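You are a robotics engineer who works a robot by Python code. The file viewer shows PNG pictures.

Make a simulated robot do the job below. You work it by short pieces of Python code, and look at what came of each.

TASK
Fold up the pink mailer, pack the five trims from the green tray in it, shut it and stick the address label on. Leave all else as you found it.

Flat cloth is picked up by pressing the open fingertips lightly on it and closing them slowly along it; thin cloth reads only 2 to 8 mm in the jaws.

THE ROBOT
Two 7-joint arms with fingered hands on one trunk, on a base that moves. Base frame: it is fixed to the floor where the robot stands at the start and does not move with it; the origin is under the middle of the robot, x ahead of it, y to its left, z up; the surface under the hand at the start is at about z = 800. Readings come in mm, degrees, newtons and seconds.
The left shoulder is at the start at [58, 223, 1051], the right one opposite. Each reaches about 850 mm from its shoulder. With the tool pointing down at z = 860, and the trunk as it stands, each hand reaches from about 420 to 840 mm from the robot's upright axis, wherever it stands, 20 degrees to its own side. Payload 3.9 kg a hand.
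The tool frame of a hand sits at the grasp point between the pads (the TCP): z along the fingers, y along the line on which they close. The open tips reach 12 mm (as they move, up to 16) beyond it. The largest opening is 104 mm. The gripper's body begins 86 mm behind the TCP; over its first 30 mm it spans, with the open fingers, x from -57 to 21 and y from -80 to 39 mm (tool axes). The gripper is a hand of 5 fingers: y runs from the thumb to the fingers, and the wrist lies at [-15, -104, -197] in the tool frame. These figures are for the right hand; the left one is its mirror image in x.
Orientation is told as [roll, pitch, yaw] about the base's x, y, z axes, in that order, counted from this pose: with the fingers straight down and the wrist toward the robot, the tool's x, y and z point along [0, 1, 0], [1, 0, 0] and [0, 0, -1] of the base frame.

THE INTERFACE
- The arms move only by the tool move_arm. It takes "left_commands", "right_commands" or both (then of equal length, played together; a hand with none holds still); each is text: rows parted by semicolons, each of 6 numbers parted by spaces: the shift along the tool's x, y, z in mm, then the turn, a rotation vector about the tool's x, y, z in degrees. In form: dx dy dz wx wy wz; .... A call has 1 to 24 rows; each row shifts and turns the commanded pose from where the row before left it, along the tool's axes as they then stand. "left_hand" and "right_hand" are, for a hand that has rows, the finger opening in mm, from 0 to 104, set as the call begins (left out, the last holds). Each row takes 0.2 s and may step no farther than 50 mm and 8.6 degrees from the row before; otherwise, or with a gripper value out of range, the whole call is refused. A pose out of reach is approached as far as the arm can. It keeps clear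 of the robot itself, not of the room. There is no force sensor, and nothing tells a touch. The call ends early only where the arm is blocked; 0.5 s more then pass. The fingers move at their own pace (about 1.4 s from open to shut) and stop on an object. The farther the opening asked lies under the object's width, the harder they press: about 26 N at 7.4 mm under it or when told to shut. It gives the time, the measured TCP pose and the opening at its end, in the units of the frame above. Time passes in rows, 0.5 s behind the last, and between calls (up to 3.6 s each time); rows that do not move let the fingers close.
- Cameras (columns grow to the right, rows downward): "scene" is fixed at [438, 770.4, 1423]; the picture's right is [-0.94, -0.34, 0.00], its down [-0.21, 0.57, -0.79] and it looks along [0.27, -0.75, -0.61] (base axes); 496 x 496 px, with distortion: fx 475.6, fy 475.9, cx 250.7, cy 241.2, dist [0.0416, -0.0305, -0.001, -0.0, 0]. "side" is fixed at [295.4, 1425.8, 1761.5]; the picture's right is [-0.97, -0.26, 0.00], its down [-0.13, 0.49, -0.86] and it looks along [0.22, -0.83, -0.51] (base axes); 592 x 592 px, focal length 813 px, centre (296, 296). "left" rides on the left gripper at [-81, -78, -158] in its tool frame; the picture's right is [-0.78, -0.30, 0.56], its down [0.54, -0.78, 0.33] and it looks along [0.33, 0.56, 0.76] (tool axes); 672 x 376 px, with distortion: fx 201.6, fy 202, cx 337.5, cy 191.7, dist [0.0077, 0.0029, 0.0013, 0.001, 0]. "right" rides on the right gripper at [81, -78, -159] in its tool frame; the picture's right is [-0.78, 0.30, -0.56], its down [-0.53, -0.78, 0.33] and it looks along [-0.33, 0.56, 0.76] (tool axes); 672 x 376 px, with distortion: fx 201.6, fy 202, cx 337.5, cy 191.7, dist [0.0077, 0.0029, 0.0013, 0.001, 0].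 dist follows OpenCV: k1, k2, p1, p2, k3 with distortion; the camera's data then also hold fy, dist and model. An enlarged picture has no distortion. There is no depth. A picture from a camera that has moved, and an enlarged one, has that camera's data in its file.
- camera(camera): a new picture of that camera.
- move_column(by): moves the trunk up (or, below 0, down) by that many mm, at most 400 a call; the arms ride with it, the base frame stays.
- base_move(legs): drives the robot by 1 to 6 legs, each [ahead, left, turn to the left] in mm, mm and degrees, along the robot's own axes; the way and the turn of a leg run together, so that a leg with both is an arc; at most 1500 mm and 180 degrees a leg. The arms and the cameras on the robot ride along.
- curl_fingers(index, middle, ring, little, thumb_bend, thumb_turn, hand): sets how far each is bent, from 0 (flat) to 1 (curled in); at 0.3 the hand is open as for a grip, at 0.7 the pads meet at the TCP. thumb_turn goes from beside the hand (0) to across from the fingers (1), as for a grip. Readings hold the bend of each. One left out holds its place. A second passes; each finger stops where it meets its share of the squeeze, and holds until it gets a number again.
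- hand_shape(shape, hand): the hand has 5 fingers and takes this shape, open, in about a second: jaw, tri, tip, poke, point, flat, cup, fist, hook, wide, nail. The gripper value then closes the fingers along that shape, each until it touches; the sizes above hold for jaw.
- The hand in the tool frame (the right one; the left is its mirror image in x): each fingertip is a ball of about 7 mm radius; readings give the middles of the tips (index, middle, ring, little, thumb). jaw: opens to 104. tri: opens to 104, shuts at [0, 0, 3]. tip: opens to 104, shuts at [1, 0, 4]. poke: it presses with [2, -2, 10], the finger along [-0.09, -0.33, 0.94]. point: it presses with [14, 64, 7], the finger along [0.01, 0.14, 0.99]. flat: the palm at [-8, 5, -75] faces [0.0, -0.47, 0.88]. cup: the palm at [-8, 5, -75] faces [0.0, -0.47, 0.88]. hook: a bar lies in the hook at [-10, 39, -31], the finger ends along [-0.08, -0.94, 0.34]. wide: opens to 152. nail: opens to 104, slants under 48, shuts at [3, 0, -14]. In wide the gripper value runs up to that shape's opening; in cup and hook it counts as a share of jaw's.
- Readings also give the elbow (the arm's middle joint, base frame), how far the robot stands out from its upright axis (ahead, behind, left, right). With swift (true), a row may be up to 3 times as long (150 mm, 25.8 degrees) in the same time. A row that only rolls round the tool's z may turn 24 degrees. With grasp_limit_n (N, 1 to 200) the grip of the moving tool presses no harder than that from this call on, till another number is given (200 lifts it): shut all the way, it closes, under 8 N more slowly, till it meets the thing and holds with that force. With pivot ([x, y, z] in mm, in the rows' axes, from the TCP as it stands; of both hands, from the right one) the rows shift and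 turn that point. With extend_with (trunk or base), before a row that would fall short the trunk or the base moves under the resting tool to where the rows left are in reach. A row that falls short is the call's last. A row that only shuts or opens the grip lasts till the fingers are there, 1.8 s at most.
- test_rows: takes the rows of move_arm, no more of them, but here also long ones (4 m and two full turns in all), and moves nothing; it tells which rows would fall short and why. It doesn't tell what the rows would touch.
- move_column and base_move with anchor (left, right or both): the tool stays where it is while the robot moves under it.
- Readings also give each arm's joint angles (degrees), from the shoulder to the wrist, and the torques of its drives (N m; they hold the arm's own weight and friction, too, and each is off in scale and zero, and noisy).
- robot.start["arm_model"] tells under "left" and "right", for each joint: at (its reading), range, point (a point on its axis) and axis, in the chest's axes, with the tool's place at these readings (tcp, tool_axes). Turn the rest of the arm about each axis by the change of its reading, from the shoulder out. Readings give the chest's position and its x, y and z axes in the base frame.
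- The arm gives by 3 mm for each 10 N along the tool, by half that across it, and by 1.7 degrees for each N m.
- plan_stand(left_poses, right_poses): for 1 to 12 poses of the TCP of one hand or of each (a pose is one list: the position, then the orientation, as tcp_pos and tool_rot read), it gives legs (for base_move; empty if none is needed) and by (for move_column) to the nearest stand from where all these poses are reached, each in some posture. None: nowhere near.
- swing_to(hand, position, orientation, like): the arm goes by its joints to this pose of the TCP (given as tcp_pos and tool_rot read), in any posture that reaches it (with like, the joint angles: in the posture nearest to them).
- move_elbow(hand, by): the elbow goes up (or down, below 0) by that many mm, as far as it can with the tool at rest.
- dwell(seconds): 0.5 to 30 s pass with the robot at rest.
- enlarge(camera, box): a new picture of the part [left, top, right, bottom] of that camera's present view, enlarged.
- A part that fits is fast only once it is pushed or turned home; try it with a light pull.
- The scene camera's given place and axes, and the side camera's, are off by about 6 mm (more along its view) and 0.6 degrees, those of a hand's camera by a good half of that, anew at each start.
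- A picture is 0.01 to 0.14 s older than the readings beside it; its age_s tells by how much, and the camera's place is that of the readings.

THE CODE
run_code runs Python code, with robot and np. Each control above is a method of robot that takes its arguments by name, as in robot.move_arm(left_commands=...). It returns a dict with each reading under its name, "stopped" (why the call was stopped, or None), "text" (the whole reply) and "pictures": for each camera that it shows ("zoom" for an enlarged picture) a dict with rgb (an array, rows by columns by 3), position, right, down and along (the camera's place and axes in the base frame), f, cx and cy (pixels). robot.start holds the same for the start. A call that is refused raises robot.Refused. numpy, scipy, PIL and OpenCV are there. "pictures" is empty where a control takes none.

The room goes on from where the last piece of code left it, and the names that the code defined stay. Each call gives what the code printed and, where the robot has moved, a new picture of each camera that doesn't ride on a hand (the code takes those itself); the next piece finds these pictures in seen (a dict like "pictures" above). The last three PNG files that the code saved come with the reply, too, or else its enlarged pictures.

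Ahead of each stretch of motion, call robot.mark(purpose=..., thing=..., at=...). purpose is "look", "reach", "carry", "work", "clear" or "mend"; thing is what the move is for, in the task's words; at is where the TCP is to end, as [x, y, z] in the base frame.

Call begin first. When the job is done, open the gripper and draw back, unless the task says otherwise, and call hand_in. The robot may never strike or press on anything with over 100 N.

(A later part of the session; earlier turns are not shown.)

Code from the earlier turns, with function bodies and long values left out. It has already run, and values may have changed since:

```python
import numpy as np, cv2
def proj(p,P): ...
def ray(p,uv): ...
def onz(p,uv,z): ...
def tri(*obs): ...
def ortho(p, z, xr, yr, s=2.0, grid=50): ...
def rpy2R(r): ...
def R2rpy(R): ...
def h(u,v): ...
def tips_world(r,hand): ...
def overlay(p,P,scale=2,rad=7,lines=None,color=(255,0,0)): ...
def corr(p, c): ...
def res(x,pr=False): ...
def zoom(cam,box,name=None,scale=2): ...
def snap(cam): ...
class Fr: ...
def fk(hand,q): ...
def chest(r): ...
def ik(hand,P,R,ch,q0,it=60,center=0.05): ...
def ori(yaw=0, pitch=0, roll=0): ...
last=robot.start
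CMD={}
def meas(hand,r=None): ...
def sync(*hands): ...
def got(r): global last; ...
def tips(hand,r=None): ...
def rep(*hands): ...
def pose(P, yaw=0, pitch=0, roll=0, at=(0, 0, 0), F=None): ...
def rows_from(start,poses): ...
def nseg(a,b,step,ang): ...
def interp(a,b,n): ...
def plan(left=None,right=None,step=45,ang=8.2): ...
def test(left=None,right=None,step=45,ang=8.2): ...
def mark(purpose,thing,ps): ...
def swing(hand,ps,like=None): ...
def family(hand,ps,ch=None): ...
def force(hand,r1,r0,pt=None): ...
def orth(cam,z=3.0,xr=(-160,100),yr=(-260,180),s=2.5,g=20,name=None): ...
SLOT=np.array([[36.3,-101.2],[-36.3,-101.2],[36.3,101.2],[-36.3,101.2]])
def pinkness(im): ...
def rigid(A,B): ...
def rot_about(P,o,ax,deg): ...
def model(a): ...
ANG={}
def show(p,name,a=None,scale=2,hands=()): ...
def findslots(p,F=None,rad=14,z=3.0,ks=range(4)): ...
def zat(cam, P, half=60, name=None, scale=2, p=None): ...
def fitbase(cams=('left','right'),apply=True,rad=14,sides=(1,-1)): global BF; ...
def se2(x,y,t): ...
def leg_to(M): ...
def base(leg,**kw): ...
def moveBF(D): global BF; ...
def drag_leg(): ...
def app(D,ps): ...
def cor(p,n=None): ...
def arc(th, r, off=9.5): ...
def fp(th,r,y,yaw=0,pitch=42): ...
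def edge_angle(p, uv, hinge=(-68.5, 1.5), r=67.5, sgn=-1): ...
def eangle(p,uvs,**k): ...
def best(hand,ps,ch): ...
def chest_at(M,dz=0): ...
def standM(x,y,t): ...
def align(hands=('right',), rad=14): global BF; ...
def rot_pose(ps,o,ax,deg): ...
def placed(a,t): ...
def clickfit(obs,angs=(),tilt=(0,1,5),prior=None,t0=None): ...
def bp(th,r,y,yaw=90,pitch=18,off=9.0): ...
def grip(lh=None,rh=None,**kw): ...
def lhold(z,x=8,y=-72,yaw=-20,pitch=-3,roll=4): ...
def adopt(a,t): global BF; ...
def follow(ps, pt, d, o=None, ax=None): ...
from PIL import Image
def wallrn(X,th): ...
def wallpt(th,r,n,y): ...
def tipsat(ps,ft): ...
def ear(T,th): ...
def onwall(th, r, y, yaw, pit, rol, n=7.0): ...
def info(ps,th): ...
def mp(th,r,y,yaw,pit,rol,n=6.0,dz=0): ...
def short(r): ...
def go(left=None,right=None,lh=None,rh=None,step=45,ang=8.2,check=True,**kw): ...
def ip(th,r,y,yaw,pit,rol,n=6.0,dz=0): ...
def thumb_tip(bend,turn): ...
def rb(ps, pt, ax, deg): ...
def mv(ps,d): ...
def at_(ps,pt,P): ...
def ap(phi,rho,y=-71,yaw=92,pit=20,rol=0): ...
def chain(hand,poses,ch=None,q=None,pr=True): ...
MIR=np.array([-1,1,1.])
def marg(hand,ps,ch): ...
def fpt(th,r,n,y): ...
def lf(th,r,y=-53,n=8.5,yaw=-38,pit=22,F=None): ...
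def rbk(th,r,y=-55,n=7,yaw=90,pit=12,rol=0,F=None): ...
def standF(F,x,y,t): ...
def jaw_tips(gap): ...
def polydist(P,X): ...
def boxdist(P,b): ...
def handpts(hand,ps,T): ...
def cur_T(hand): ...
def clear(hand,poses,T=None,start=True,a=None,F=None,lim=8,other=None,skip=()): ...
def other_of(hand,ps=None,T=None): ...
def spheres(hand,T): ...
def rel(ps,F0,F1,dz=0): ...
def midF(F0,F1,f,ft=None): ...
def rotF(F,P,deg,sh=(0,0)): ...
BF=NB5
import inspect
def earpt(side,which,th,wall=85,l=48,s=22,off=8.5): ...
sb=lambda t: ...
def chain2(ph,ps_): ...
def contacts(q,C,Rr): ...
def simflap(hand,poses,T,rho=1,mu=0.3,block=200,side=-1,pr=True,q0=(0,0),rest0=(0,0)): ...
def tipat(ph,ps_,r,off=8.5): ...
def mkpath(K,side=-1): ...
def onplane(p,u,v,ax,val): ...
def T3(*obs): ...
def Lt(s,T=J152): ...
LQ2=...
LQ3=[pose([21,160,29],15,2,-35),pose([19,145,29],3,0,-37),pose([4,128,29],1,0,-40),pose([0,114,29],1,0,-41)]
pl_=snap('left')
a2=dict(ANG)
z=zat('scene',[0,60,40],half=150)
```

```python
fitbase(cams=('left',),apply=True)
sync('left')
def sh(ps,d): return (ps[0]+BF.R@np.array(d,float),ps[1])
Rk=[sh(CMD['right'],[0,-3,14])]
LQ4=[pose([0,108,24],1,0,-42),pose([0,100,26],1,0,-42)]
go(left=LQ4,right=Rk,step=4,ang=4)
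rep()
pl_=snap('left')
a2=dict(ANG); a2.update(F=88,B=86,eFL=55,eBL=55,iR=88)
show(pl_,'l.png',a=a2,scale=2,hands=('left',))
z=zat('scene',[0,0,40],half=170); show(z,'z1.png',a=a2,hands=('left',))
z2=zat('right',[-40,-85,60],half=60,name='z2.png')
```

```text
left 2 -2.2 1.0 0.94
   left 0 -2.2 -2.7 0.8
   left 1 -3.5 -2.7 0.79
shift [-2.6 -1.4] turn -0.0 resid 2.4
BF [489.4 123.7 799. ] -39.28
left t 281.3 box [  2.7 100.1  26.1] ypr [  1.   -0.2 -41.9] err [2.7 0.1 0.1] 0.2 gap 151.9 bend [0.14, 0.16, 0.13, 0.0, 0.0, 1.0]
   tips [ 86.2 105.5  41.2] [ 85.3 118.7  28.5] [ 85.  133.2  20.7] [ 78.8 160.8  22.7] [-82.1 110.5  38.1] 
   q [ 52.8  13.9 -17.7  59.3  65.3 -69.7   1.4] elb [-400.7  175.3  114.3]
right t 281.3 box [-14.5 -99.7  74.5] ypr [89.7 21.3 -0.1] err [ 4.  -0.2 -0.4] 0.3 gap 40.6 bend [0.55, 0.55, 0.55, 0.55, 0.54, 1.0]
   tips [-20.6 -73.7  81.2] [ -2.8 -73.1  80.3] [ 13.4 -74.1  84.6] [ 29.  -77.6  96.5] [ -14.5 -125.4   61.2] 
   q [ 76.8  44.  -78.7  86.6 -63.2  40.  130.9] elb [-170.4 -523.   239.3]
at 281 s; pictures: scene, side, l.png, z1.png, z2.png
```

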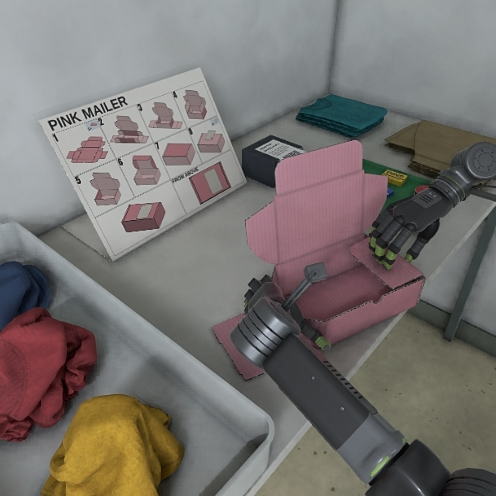

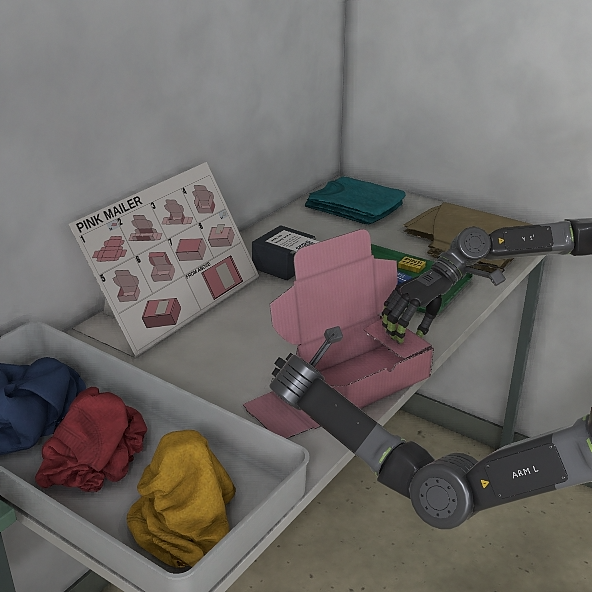

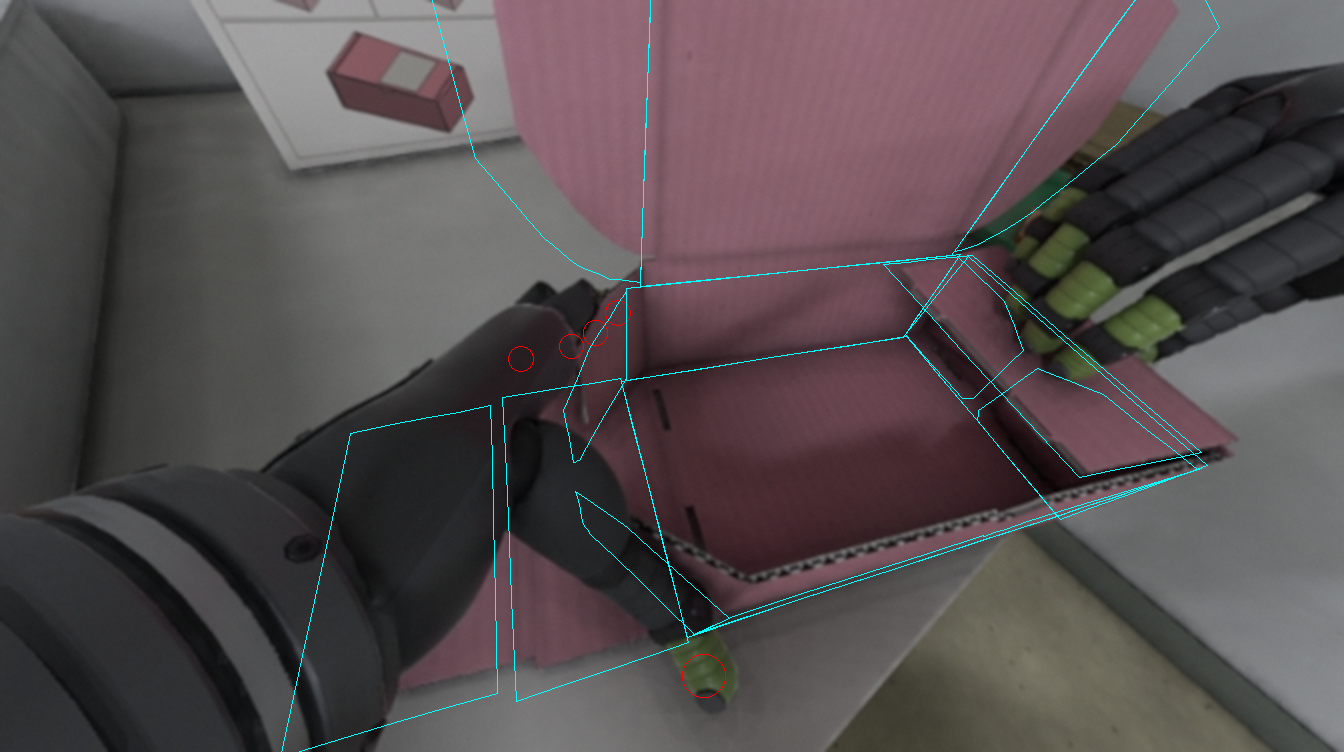

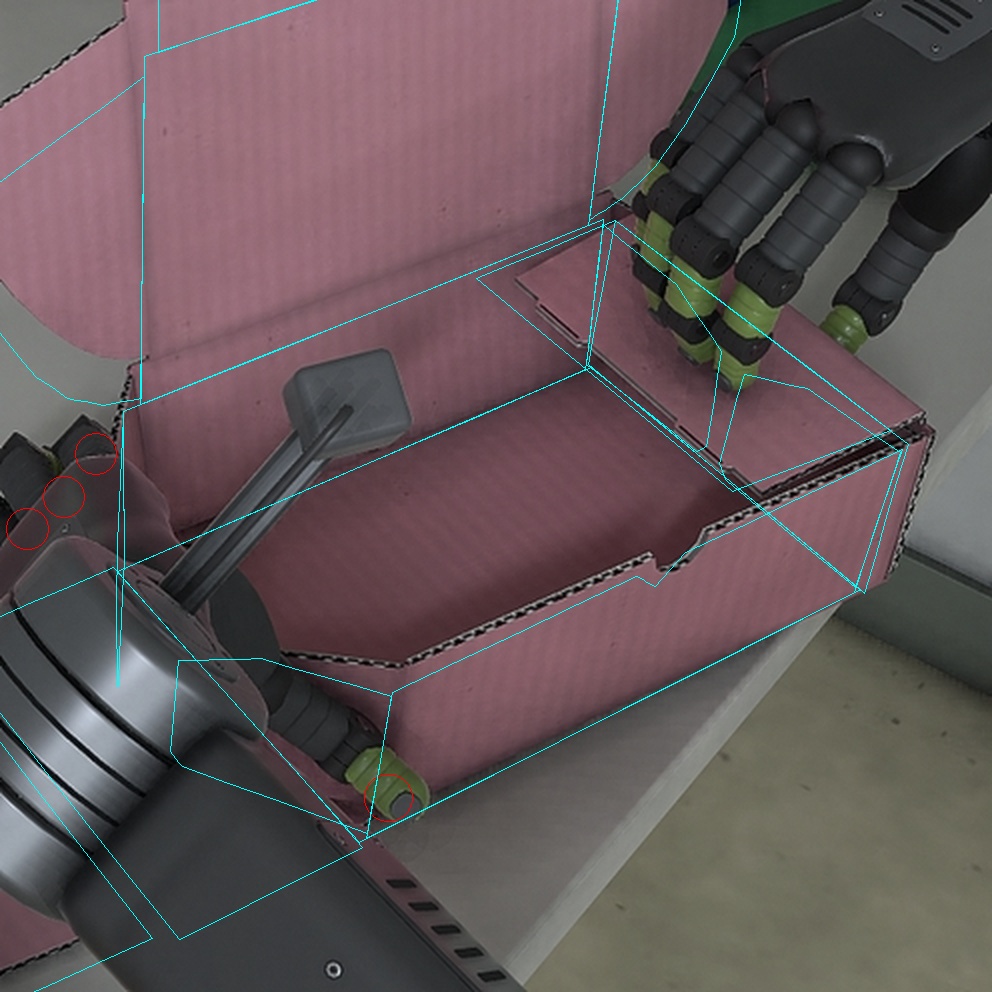

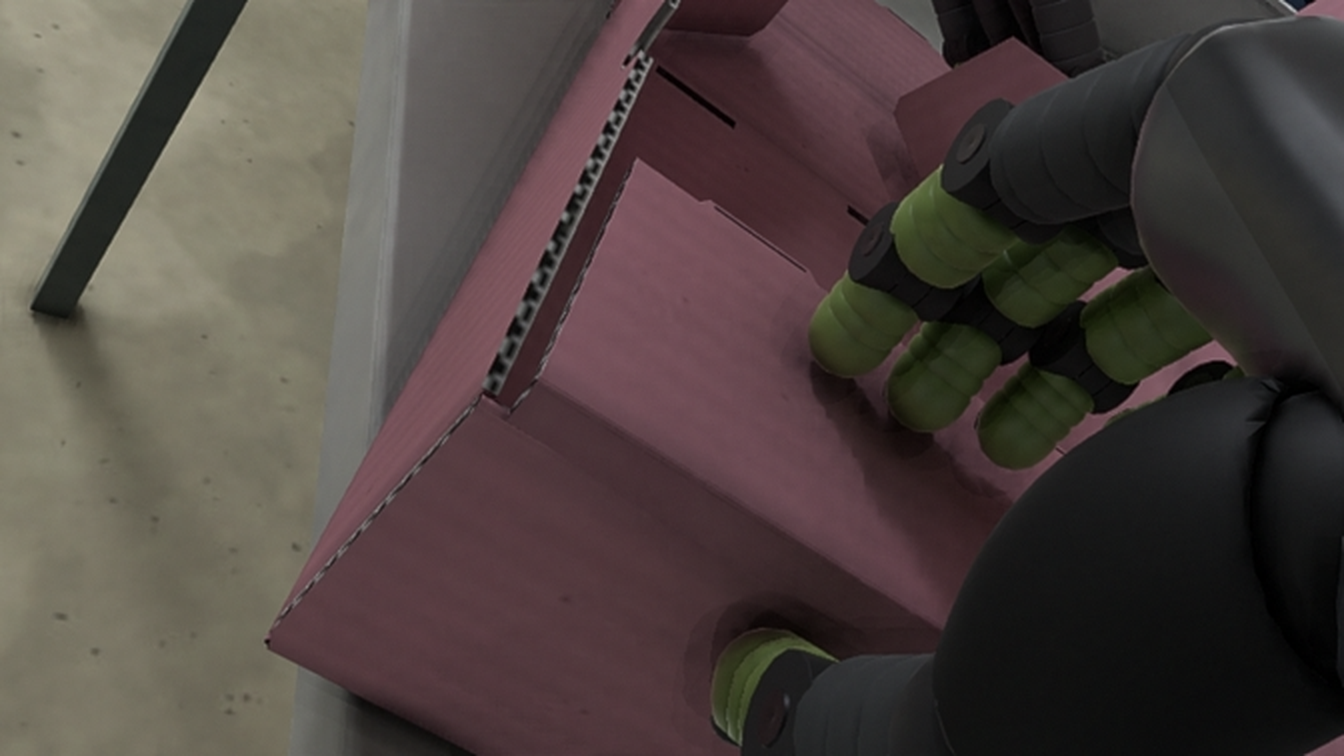

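```python
pl_=snap('left')
ob=[(pl_,677,393,'base',0)] # placeholder, replaced below
print(model(ANG)['B'].round(), model(ANG)['F'].round(), model(ANG)['iR'].round())
ob=[(z,405,665,'F',5),(z,132,365,'B',2),(z,610,195,'B',1),(z,890,578,'oR',0),(z,930,428,'F',1),(pl_,752,581,'F',5),(pl_,640,260,'B',2),(pl_,1222,450,'F',1),(pl_,538,669,'oL',1),(pl_,1101,476,'iR',1),(z,765,497,'iR',1),(z,515,280,'iR',2),(z,248*0+128,0,'lid',2)][:-1]
a_,t_=clickfit(ob,angs=('F','B','oR','iR'),tilt=(0,1,5))
```

```text
[[  68. -104.    2.]
 [  86. -104.   67.]
 [  86.  104.   67.]
 [  68.  104.    2.]
 [  68. -104.    2.]] [[ -68. -104.    2.]
 [ -81. -104.   68.]
 [ -81.  -10.   68.]
 [ -79.    0.   58.]
 [ -81.   10.   68.]
 [ -81.  104.   68.]
 [ -68.  104.    2.]
 [ -68. -104.    2.]] [[ -66. -102.   74.]
 [ -63.  -36.   64.]
 [  63.  -36.   64.]
 [  66. -102.   74.]
 [ -66. -102.   74.]]
pose [  1.4 -12.9   0.    0.    0.   -1.9] {'F': 90.1, 'B': 71.7, 'oR': 86.0, 'iR': 98.0} resid [0.7 1.6 0.8 2.7 3.6 1.  4.4 5.4 2.4 3.8 1.9 1.4]
at 281 s; pictures: none, as the robot has not moved
```

```python
pr_=snap('right'); pl_=snap('left')
def lab(p,name,scale=2):
    im=Image.fromarray(p['rgb']).resize((p['rgb'].shape[1]*scale,p['rgb'].shape[0]*scale),Image.LANCZOS); im.save(name)
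lab(pr_,'r.png'); lab(pl_,'l.png')
zs=zat('side',[0,0,60],half=190); lab(zs,'s.png')
print(SLOT)
```

```text
[[  36.3 -101.2]
 [ -36.3 -101.2]
 [  36.3  101.2]
 [ -36.3  101.2]]
at 281 s; pictures: r.png, l.png, s.png
```

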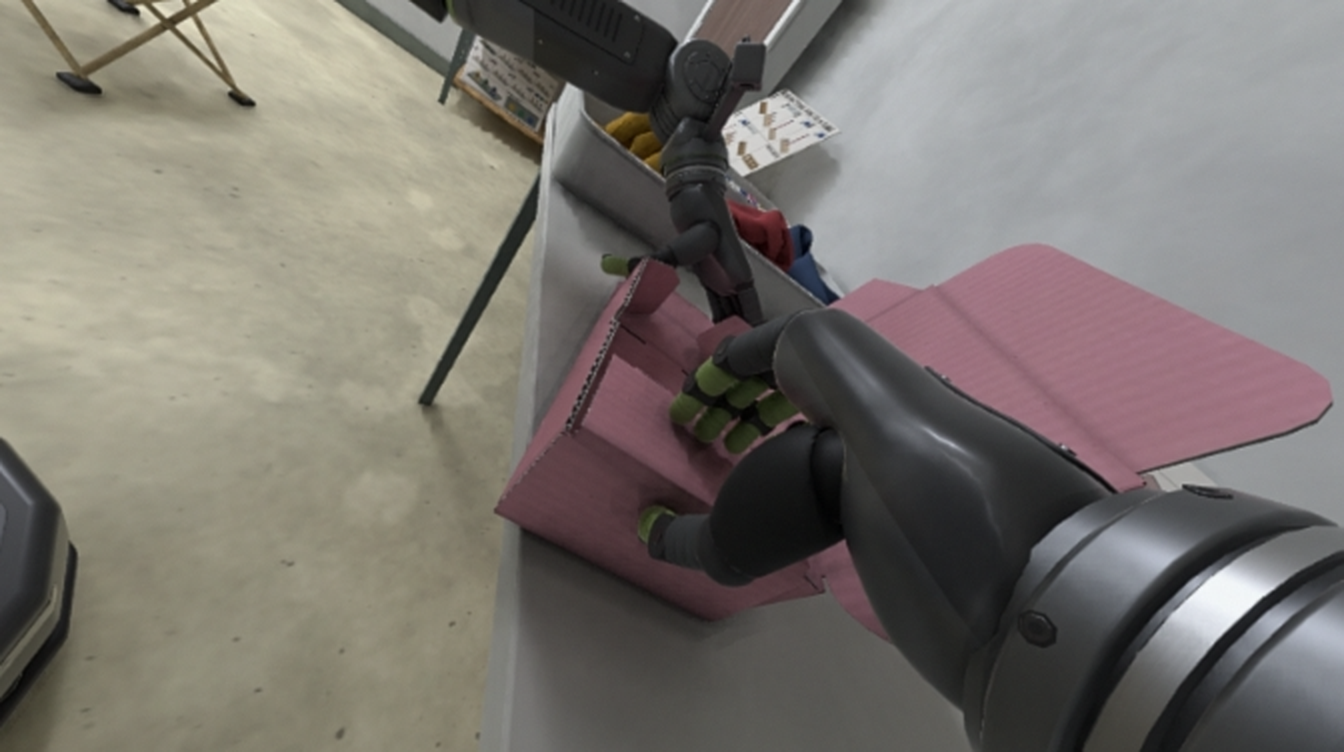

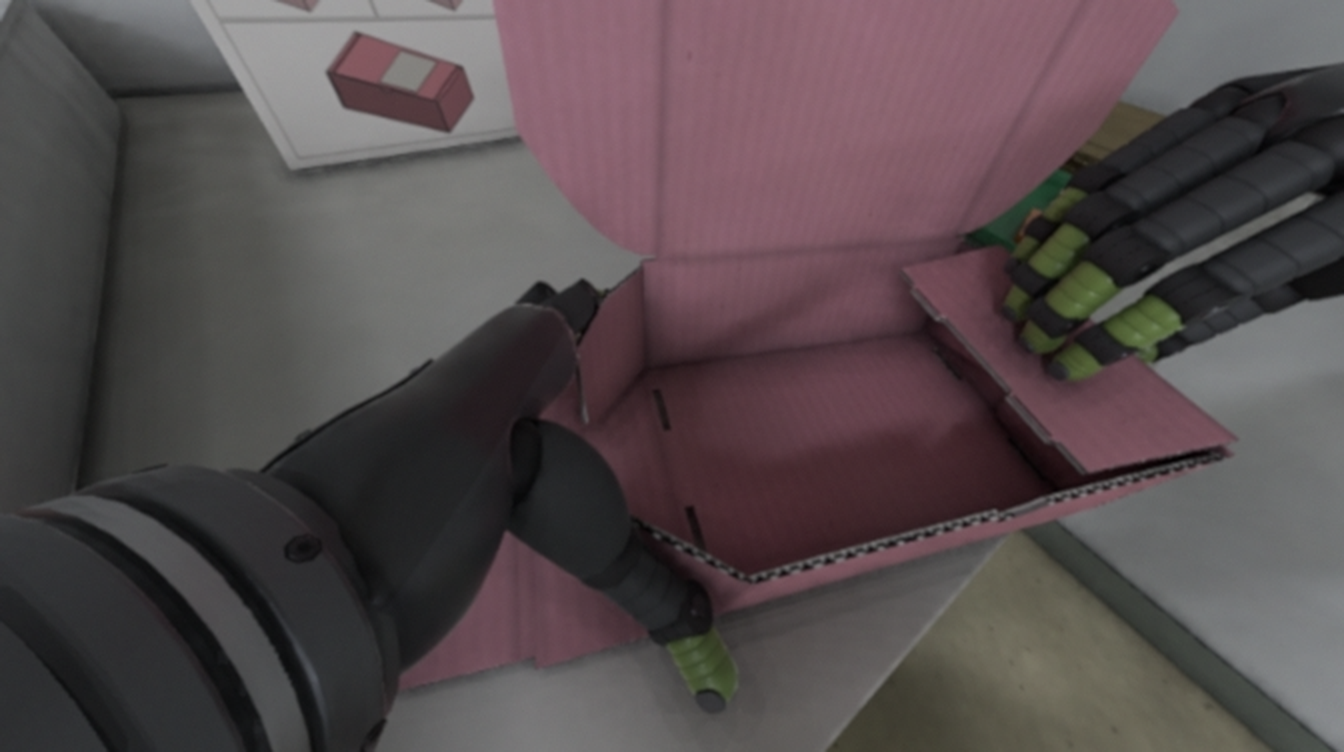

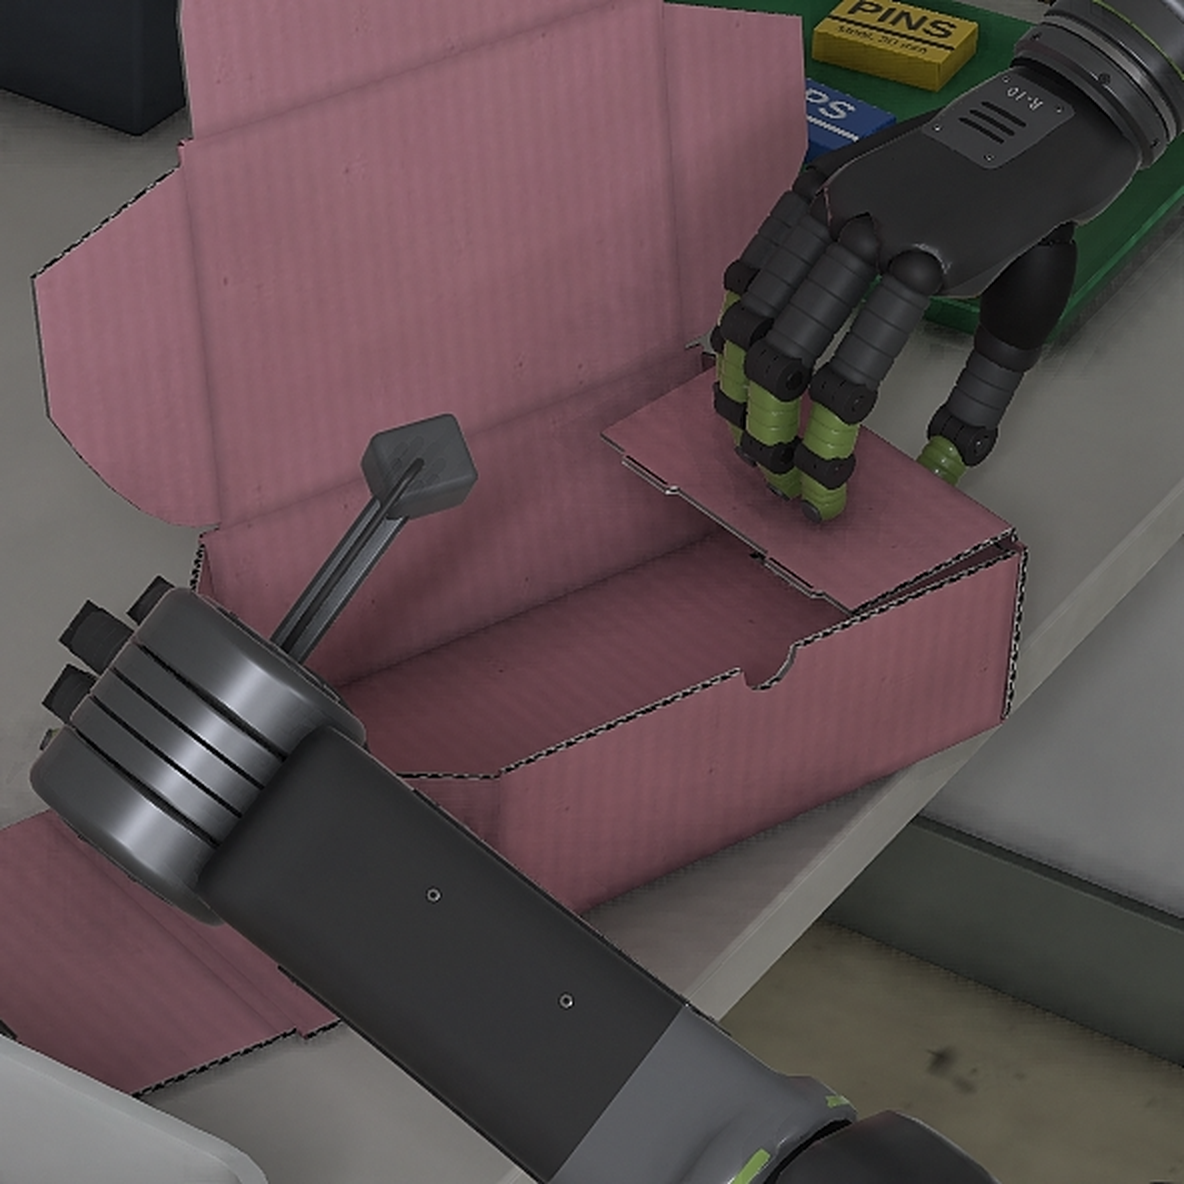

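```python
src=inspect.getsource(model).replace("g('i'+n)/2))\n        f3","a.get('s'+n,g('i'+n)/2)))\n        f3").replace("(s,0,0),g('i'+n)/2))\n        out['o'","(s,0,0),g('i'+n)-a.get('s'+n,g('i'+n)/2)))\n        out['o'")
exec(src); MODEL_SRC=src
ANG['sR']=10
ob=[(z,405,665,'F',5),(z,132,365,'B',2),(z,610,195,'B',1),(z,890,578,'oR',0),(z,930,428,'F',1),(z,765,497,'iR',1),(z,515,280,'iR',2),
(pl_,752,581,'F',5),(pl_,642,261,'B',2),(pl_,1222,452,'F',1),(pl_,538,667,'oL',1),(pl_,1088,475,'iR',1),(pl_,903,270,'iR',2),(pl_,661,410,'slot',2),(pl_,1232,438,'iR',0),
(zs,500,775,'F',5),(zs,205,537,'B',2),(zs,700,345,'B',1),(zs,1004,718,'oR',0),(zs,1020,548,'F',1),(zs,1012,532,'iR',0),(zs,601,434,'iR',2),(zs,852,610,'iR',1),(zs,305,1036,'oL',1),(zs,183,143,'lid',2),
(pr_,496,512,'oR',0),(pr_,570,430,'F',1),(pr_,708,620,'oR',3),(pr_,823,590,'B',1),(pr_,645,260,'F',5),(pr_,613,354,'iR',1),(pr_,1140,473,'lid',1)]
a_,t_=clickfit(ob,angs=('F','B','oR','iR','sR','lid','oL'),tilt=(0,1,2,3,4,5))
```

```text
pose [  2.7 -12.9   0.7  -0.1   0.1  -1.7] {'F': 89.1, 'B': 74.5, 'oR': 85.7, 'iR': 100.5, 'sR': 45.8, 'lid': 6.9, 'oL': 0.3} resid [1.2 1.4 1.  0.8 2.8 2.3 0.8 1.2 3.3 3.2 2.5 0.8 1.8 2.  2.5 1.2 1.2 0.7 0.5 2.6 1.6 0.7 0.7 0.7 2.6 2.5 1.7 4.5 1.8 5.6 0.6 3.4]
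at 281 s; pictures: none, as the robot has not moved
```

```python
a_['sR']=12; adopt(a_,t_); ANG.update(eFL=45,eBL=52)
rep()
LQ5=[pose([2,104,26],0,0,-44),pose([2,96,27],0,0,-45)]
a2=dict(ANG); a2.update(eFL=70,eBL=75)
clear('left',LQ5,a=a2,lim=10)
for s in LQ5: print(tipsat(s,cur_T('left')*MIR)[[0,1,2,4]].round().tolist())
```

```text
BF [483.3 112.  799. ] -41.0 TF [411.3 277.4   0. ]
left t 281.3 box [ -3.3 113.   26.1] ypr [  2.7  -0.2 -41.9] err [2.7 0.2 0.1] 0.2 gap 151.9 bend [0.14, 0.16, 0.13, 0.0, 0.0, 1.0]
   tips [ 80.  120.8  41.2] [ 78.7 134.   28.5] [ 78.  148.5  20.7] [ 71.  175.9  22.7] [-88.4 120.9  38.1] 
   q [ 52.8  13.9 -17.7  59.3  65.3 -69.7   1.4] elb [-408.8  176.4  114.3]
right t 281.3 box [-14.6 -87.2  74.5] ypr [91.4 21.3 -0.1] err [ 4.  -0.1 -0.4] 0.3 gap 40.6 bend [0.55, 0.55, 0.55, 0.55, 0.54, 1.0]
   tips [-21.5 -61.4  81.2] [ -3.8 -60.2  80.3] [ 12.5 -60.8  84.6] [ 28.2 -63.9  96.5] [ -13.9 -112.9   61.2] 
   q [ 76.8  44.  -78.7  86.6 -63.2  40.  130.9] elb [-158.2 -514.9  239.3]
  l 0 [  2. 104.  26.] {'B': (-1, 'index'), 'eBL': (-1, 'index'), 'F': (9, 'thumb'), 'eFL': (9, 'thumb')}
  l 1 [ 2. 96. 27.] {'F': (4, 'thumb'), 'B': (-4, 'index'), 'eFL': (4, 'thumb'), 'eBL': (-6, 'index')}
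[[85.0, 108.0, 41.0], [85.0, 121.0, 28.0], [85.0, 136.0, 20.0], [-83.0, 116.0, 37.0]]
[[85.0, 101.0, 42.0], [85.0, 113.0, 29.0], [85.0, 127.0, 20.0], [-83.0, 108.0, 38.0]]
at 281 s; pictures: none, as the robot has not moved
```

```python
Rp_=sh(CMD['right'],[0,0,-10])
LQ5=[pose([3,112,26],2,0,-43),pose([5,98,27],2,0,-45)]
go(left=LQ5,right=[Rp_,Rp_],step=4,ang=4)
rep()
pl_=snap('left')
fitbase(cams=('left',),apply=False)
a2=dict(ANG); a2.update(eFL=60,eBL=68)
show(pl_,'l.png',a=a2,scale=2,hands=('left',))
z=zat('side',[0,60,40],half=130); show(z,'z1.png',a=a2,hands=('left',))
z2=zat('right',[0,104,50],half=70); show(z2,'z2.png',a=a2,hands=('left',))
```

```text
left t 283.2 box [  7.8 100.9  27.1] ypr [  1.8  -0.  -44.9] err [2.8 2.9 0.1] 0.3 gap 151.5 bend [0.13, 0.16, 0.13, 0.0, 0.0, 1.0]
   tips [ 89.8 109.7  41.8] [ 90.1 120.7  28.9] [ 89.7 134.8  20.4] [ 83.  162.3  20.8] [-76.5 111.7  38. ] 
   q [ 54.8  11.6 -16.9  53.9  67.2 -69.2  -1.2] elb [-393.   166.   120.5]
right t 283.2 box [-15.3 -87.3  67.2] ypr [91.4 21.1 -0.3] err [ 3.3 -0.2  2.3] 0.3 gap 42.2 bend [0.55, 0.55, 0.56, 0.56, 0.53, 1.0]
   tips [-22.2 -61.5  73.8] [ -4.5 -60.3  73. ] [ 12.1 -63.5  76.5] [ 27.4 -64.8  88.8] [ -13.9 -114.3   53.6] 
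   q [ 75.9  43.9 -78.7  86.2 -63.2  39.6 130. ] elb [-160.4 -513.9  236. ]
   left 2 11.5 -3.0 0.91
   left 0 2.8 -6.3 0.76
   left 1 1.5 -3.0 0.78
shift [ 6.7 -3.6] turn -2.45 resid 2.3
at 283 s; pictures: scene, side, l.png, z1.png, z2.png
```

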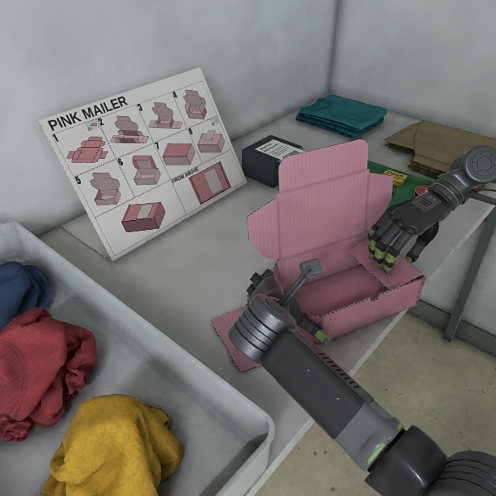

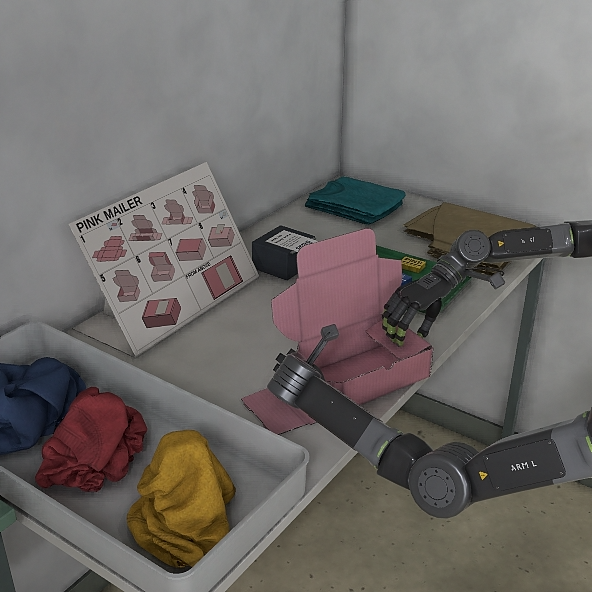

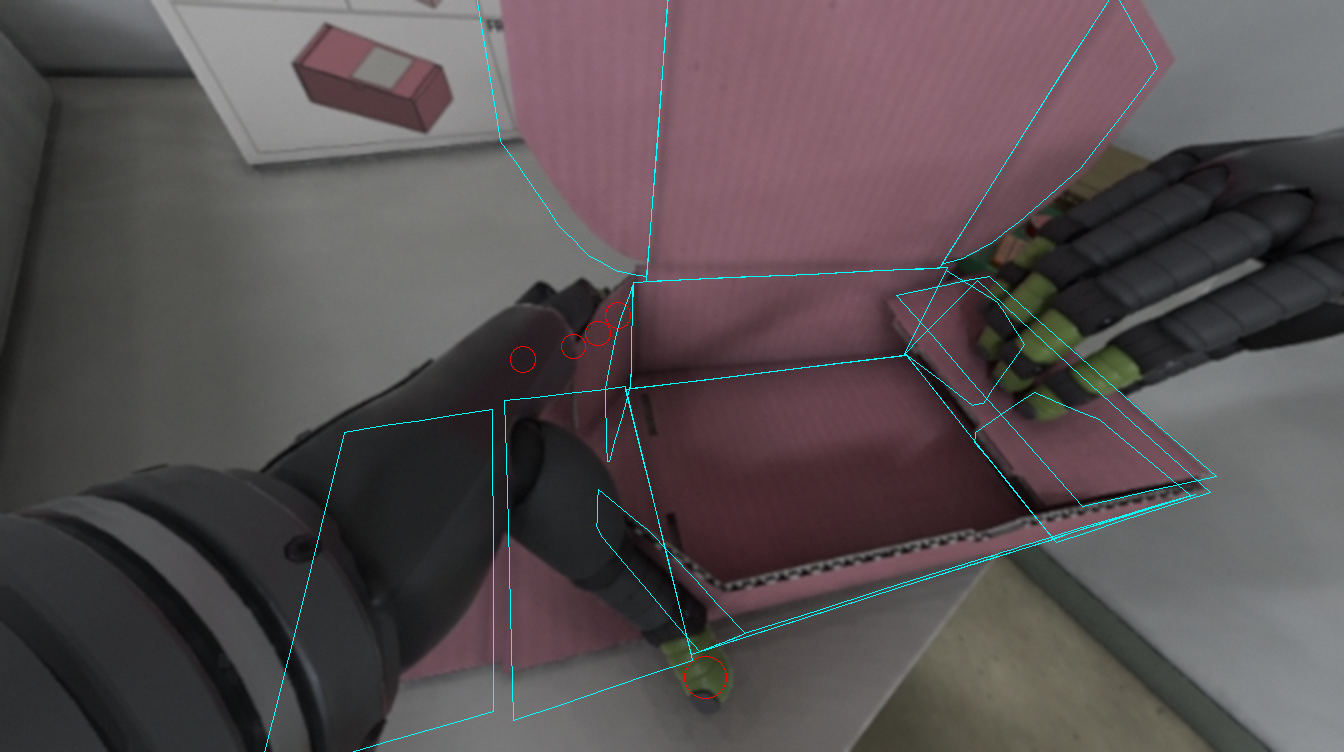

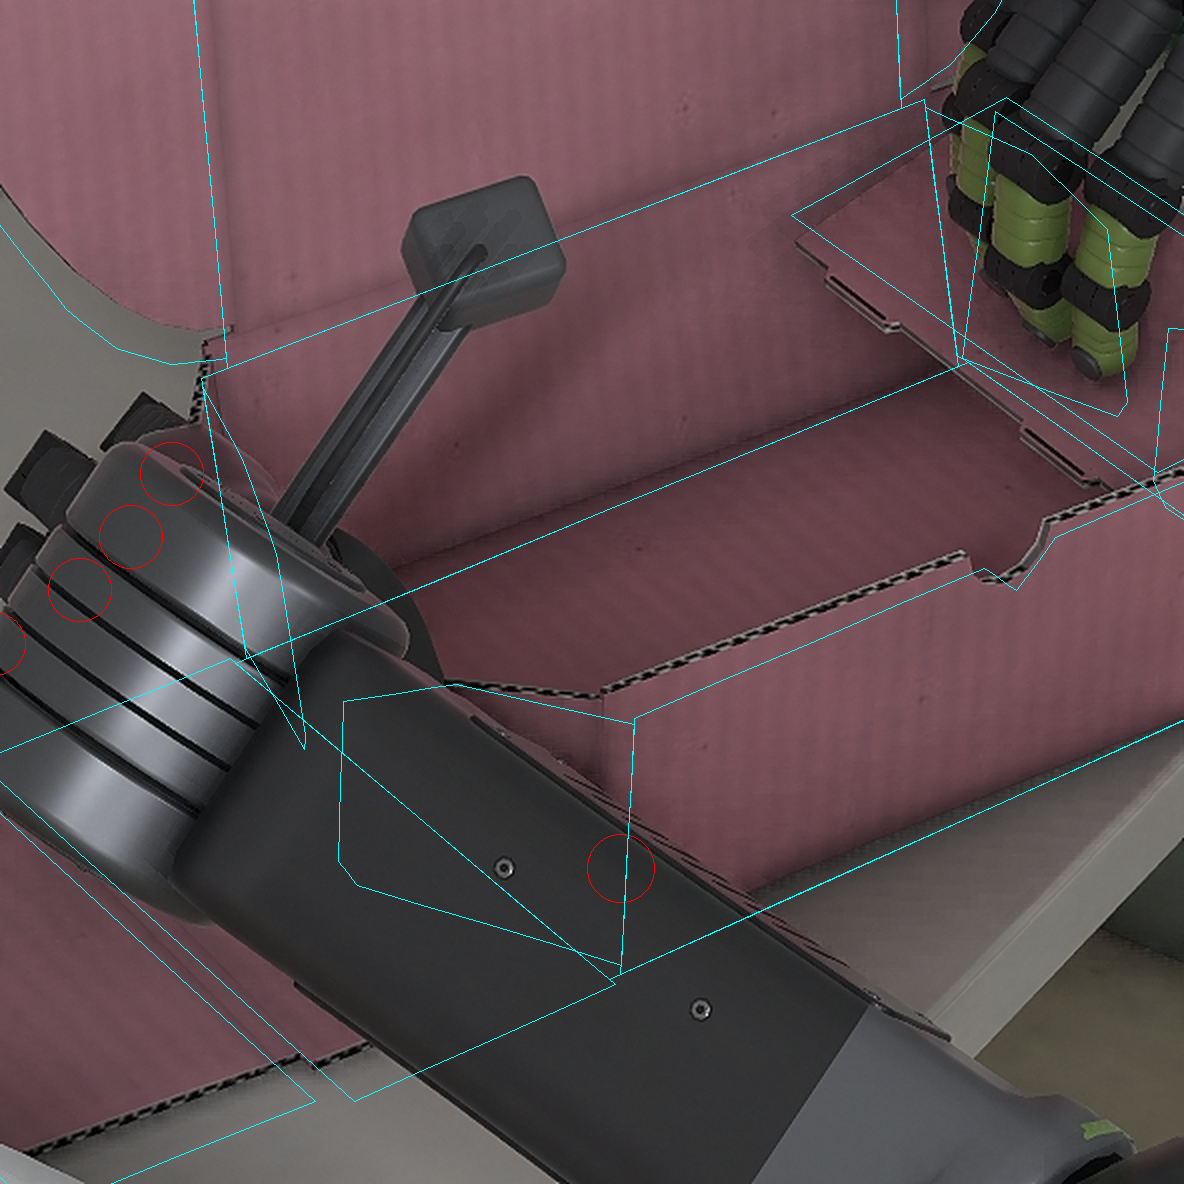

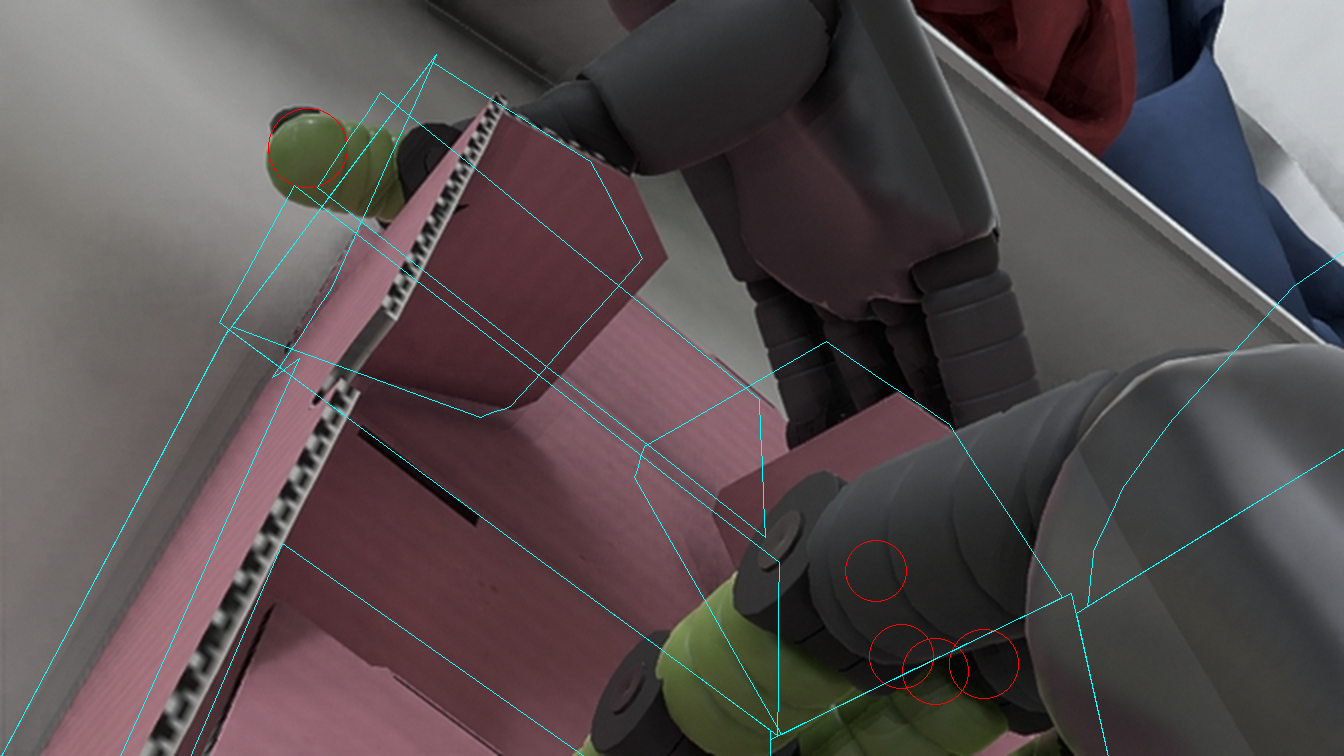

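```python
fitbase(cams=('left',),apply=True)
r=got(robot.move_arm(left_commands=';'.join(['0 0 0 0 0 0']*8),left_hand=128,grasp_limit_n=6))
rep()
pl_=snap('left')
fitbase(cams=('left',),apply=True)
a2=dict(ANG); a2.update(eFL=55,eBL=60,B=85,iR=110,sR=25)
show(pl_,'l.png',a=a2,scale=2,hands=('left',))
z=zat('side',[0,0,40],half=180); show(z,'z1.png',a=a2,hands=('left',))
pr_=snap('right'); show(pr_,'r.png',a=a2,scale=2)
```

```text
left 2 11.5 -3.0 0.91
   left 0 2.8 -6.3 0.76
   left 1 1.5 -3.0 0.78
shift [ 6.7 -3.6] turn -2.45 resid 2.3
BF [486.  104.8 799. ] -43.4
left t 285.4 box [ -2.3 104.1  28.6] ypr [  4.2  -0.  -44.9] err [3.8 2.7 1.6] 0.3 gap 151.4 bend [0.16, 0.17, 0.18, 0.1, 0.0, 1.0]
   tips [ 77.  115.3  40.3] [ 76.3 127.4  30.1] [ 72.  136.1  17. ] [ 64.4 161.2  19.7] [-84.7 111.1  36.7] 
   q [ 54.8  11.6 -16.9  54.   67.2 -69.2  -1.1] elb [-406.7  152.4  120.5]
right t 285.4 box [-17.8 -86.6  66.1] ypr [93.8 21.2 -0.2] err [ 4.1 -2.1  1.2] 0.3 gap 40.2 bend [0.56, 0.55, 0.59, 0.59, 0.55, 1.0]
   tips [-24.4 -62.3  72.6] [ -8.2 -60.2  71.8] [  8.8 -63.7  75. ] [ 24.4 -65.8  85.7] [ -15.2 -113.5   52.4] 
   q [ 75.8  43.9 -78.7  86.1 -63.2  39.7 129.9] elb [-145.2 -517.   236. ]
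   left 2 3.2 0.7 0.94
   left 0 1.8 -3.7 0.82
   left 1 0.2 -3.3 0.76
shift [ 1.9 -2. ] turn -0.37 resid 2.9
BF [486. 102. 799.] -43.77
at 285 s; pictures: scene, side, l.png, z1.png, r.png
```

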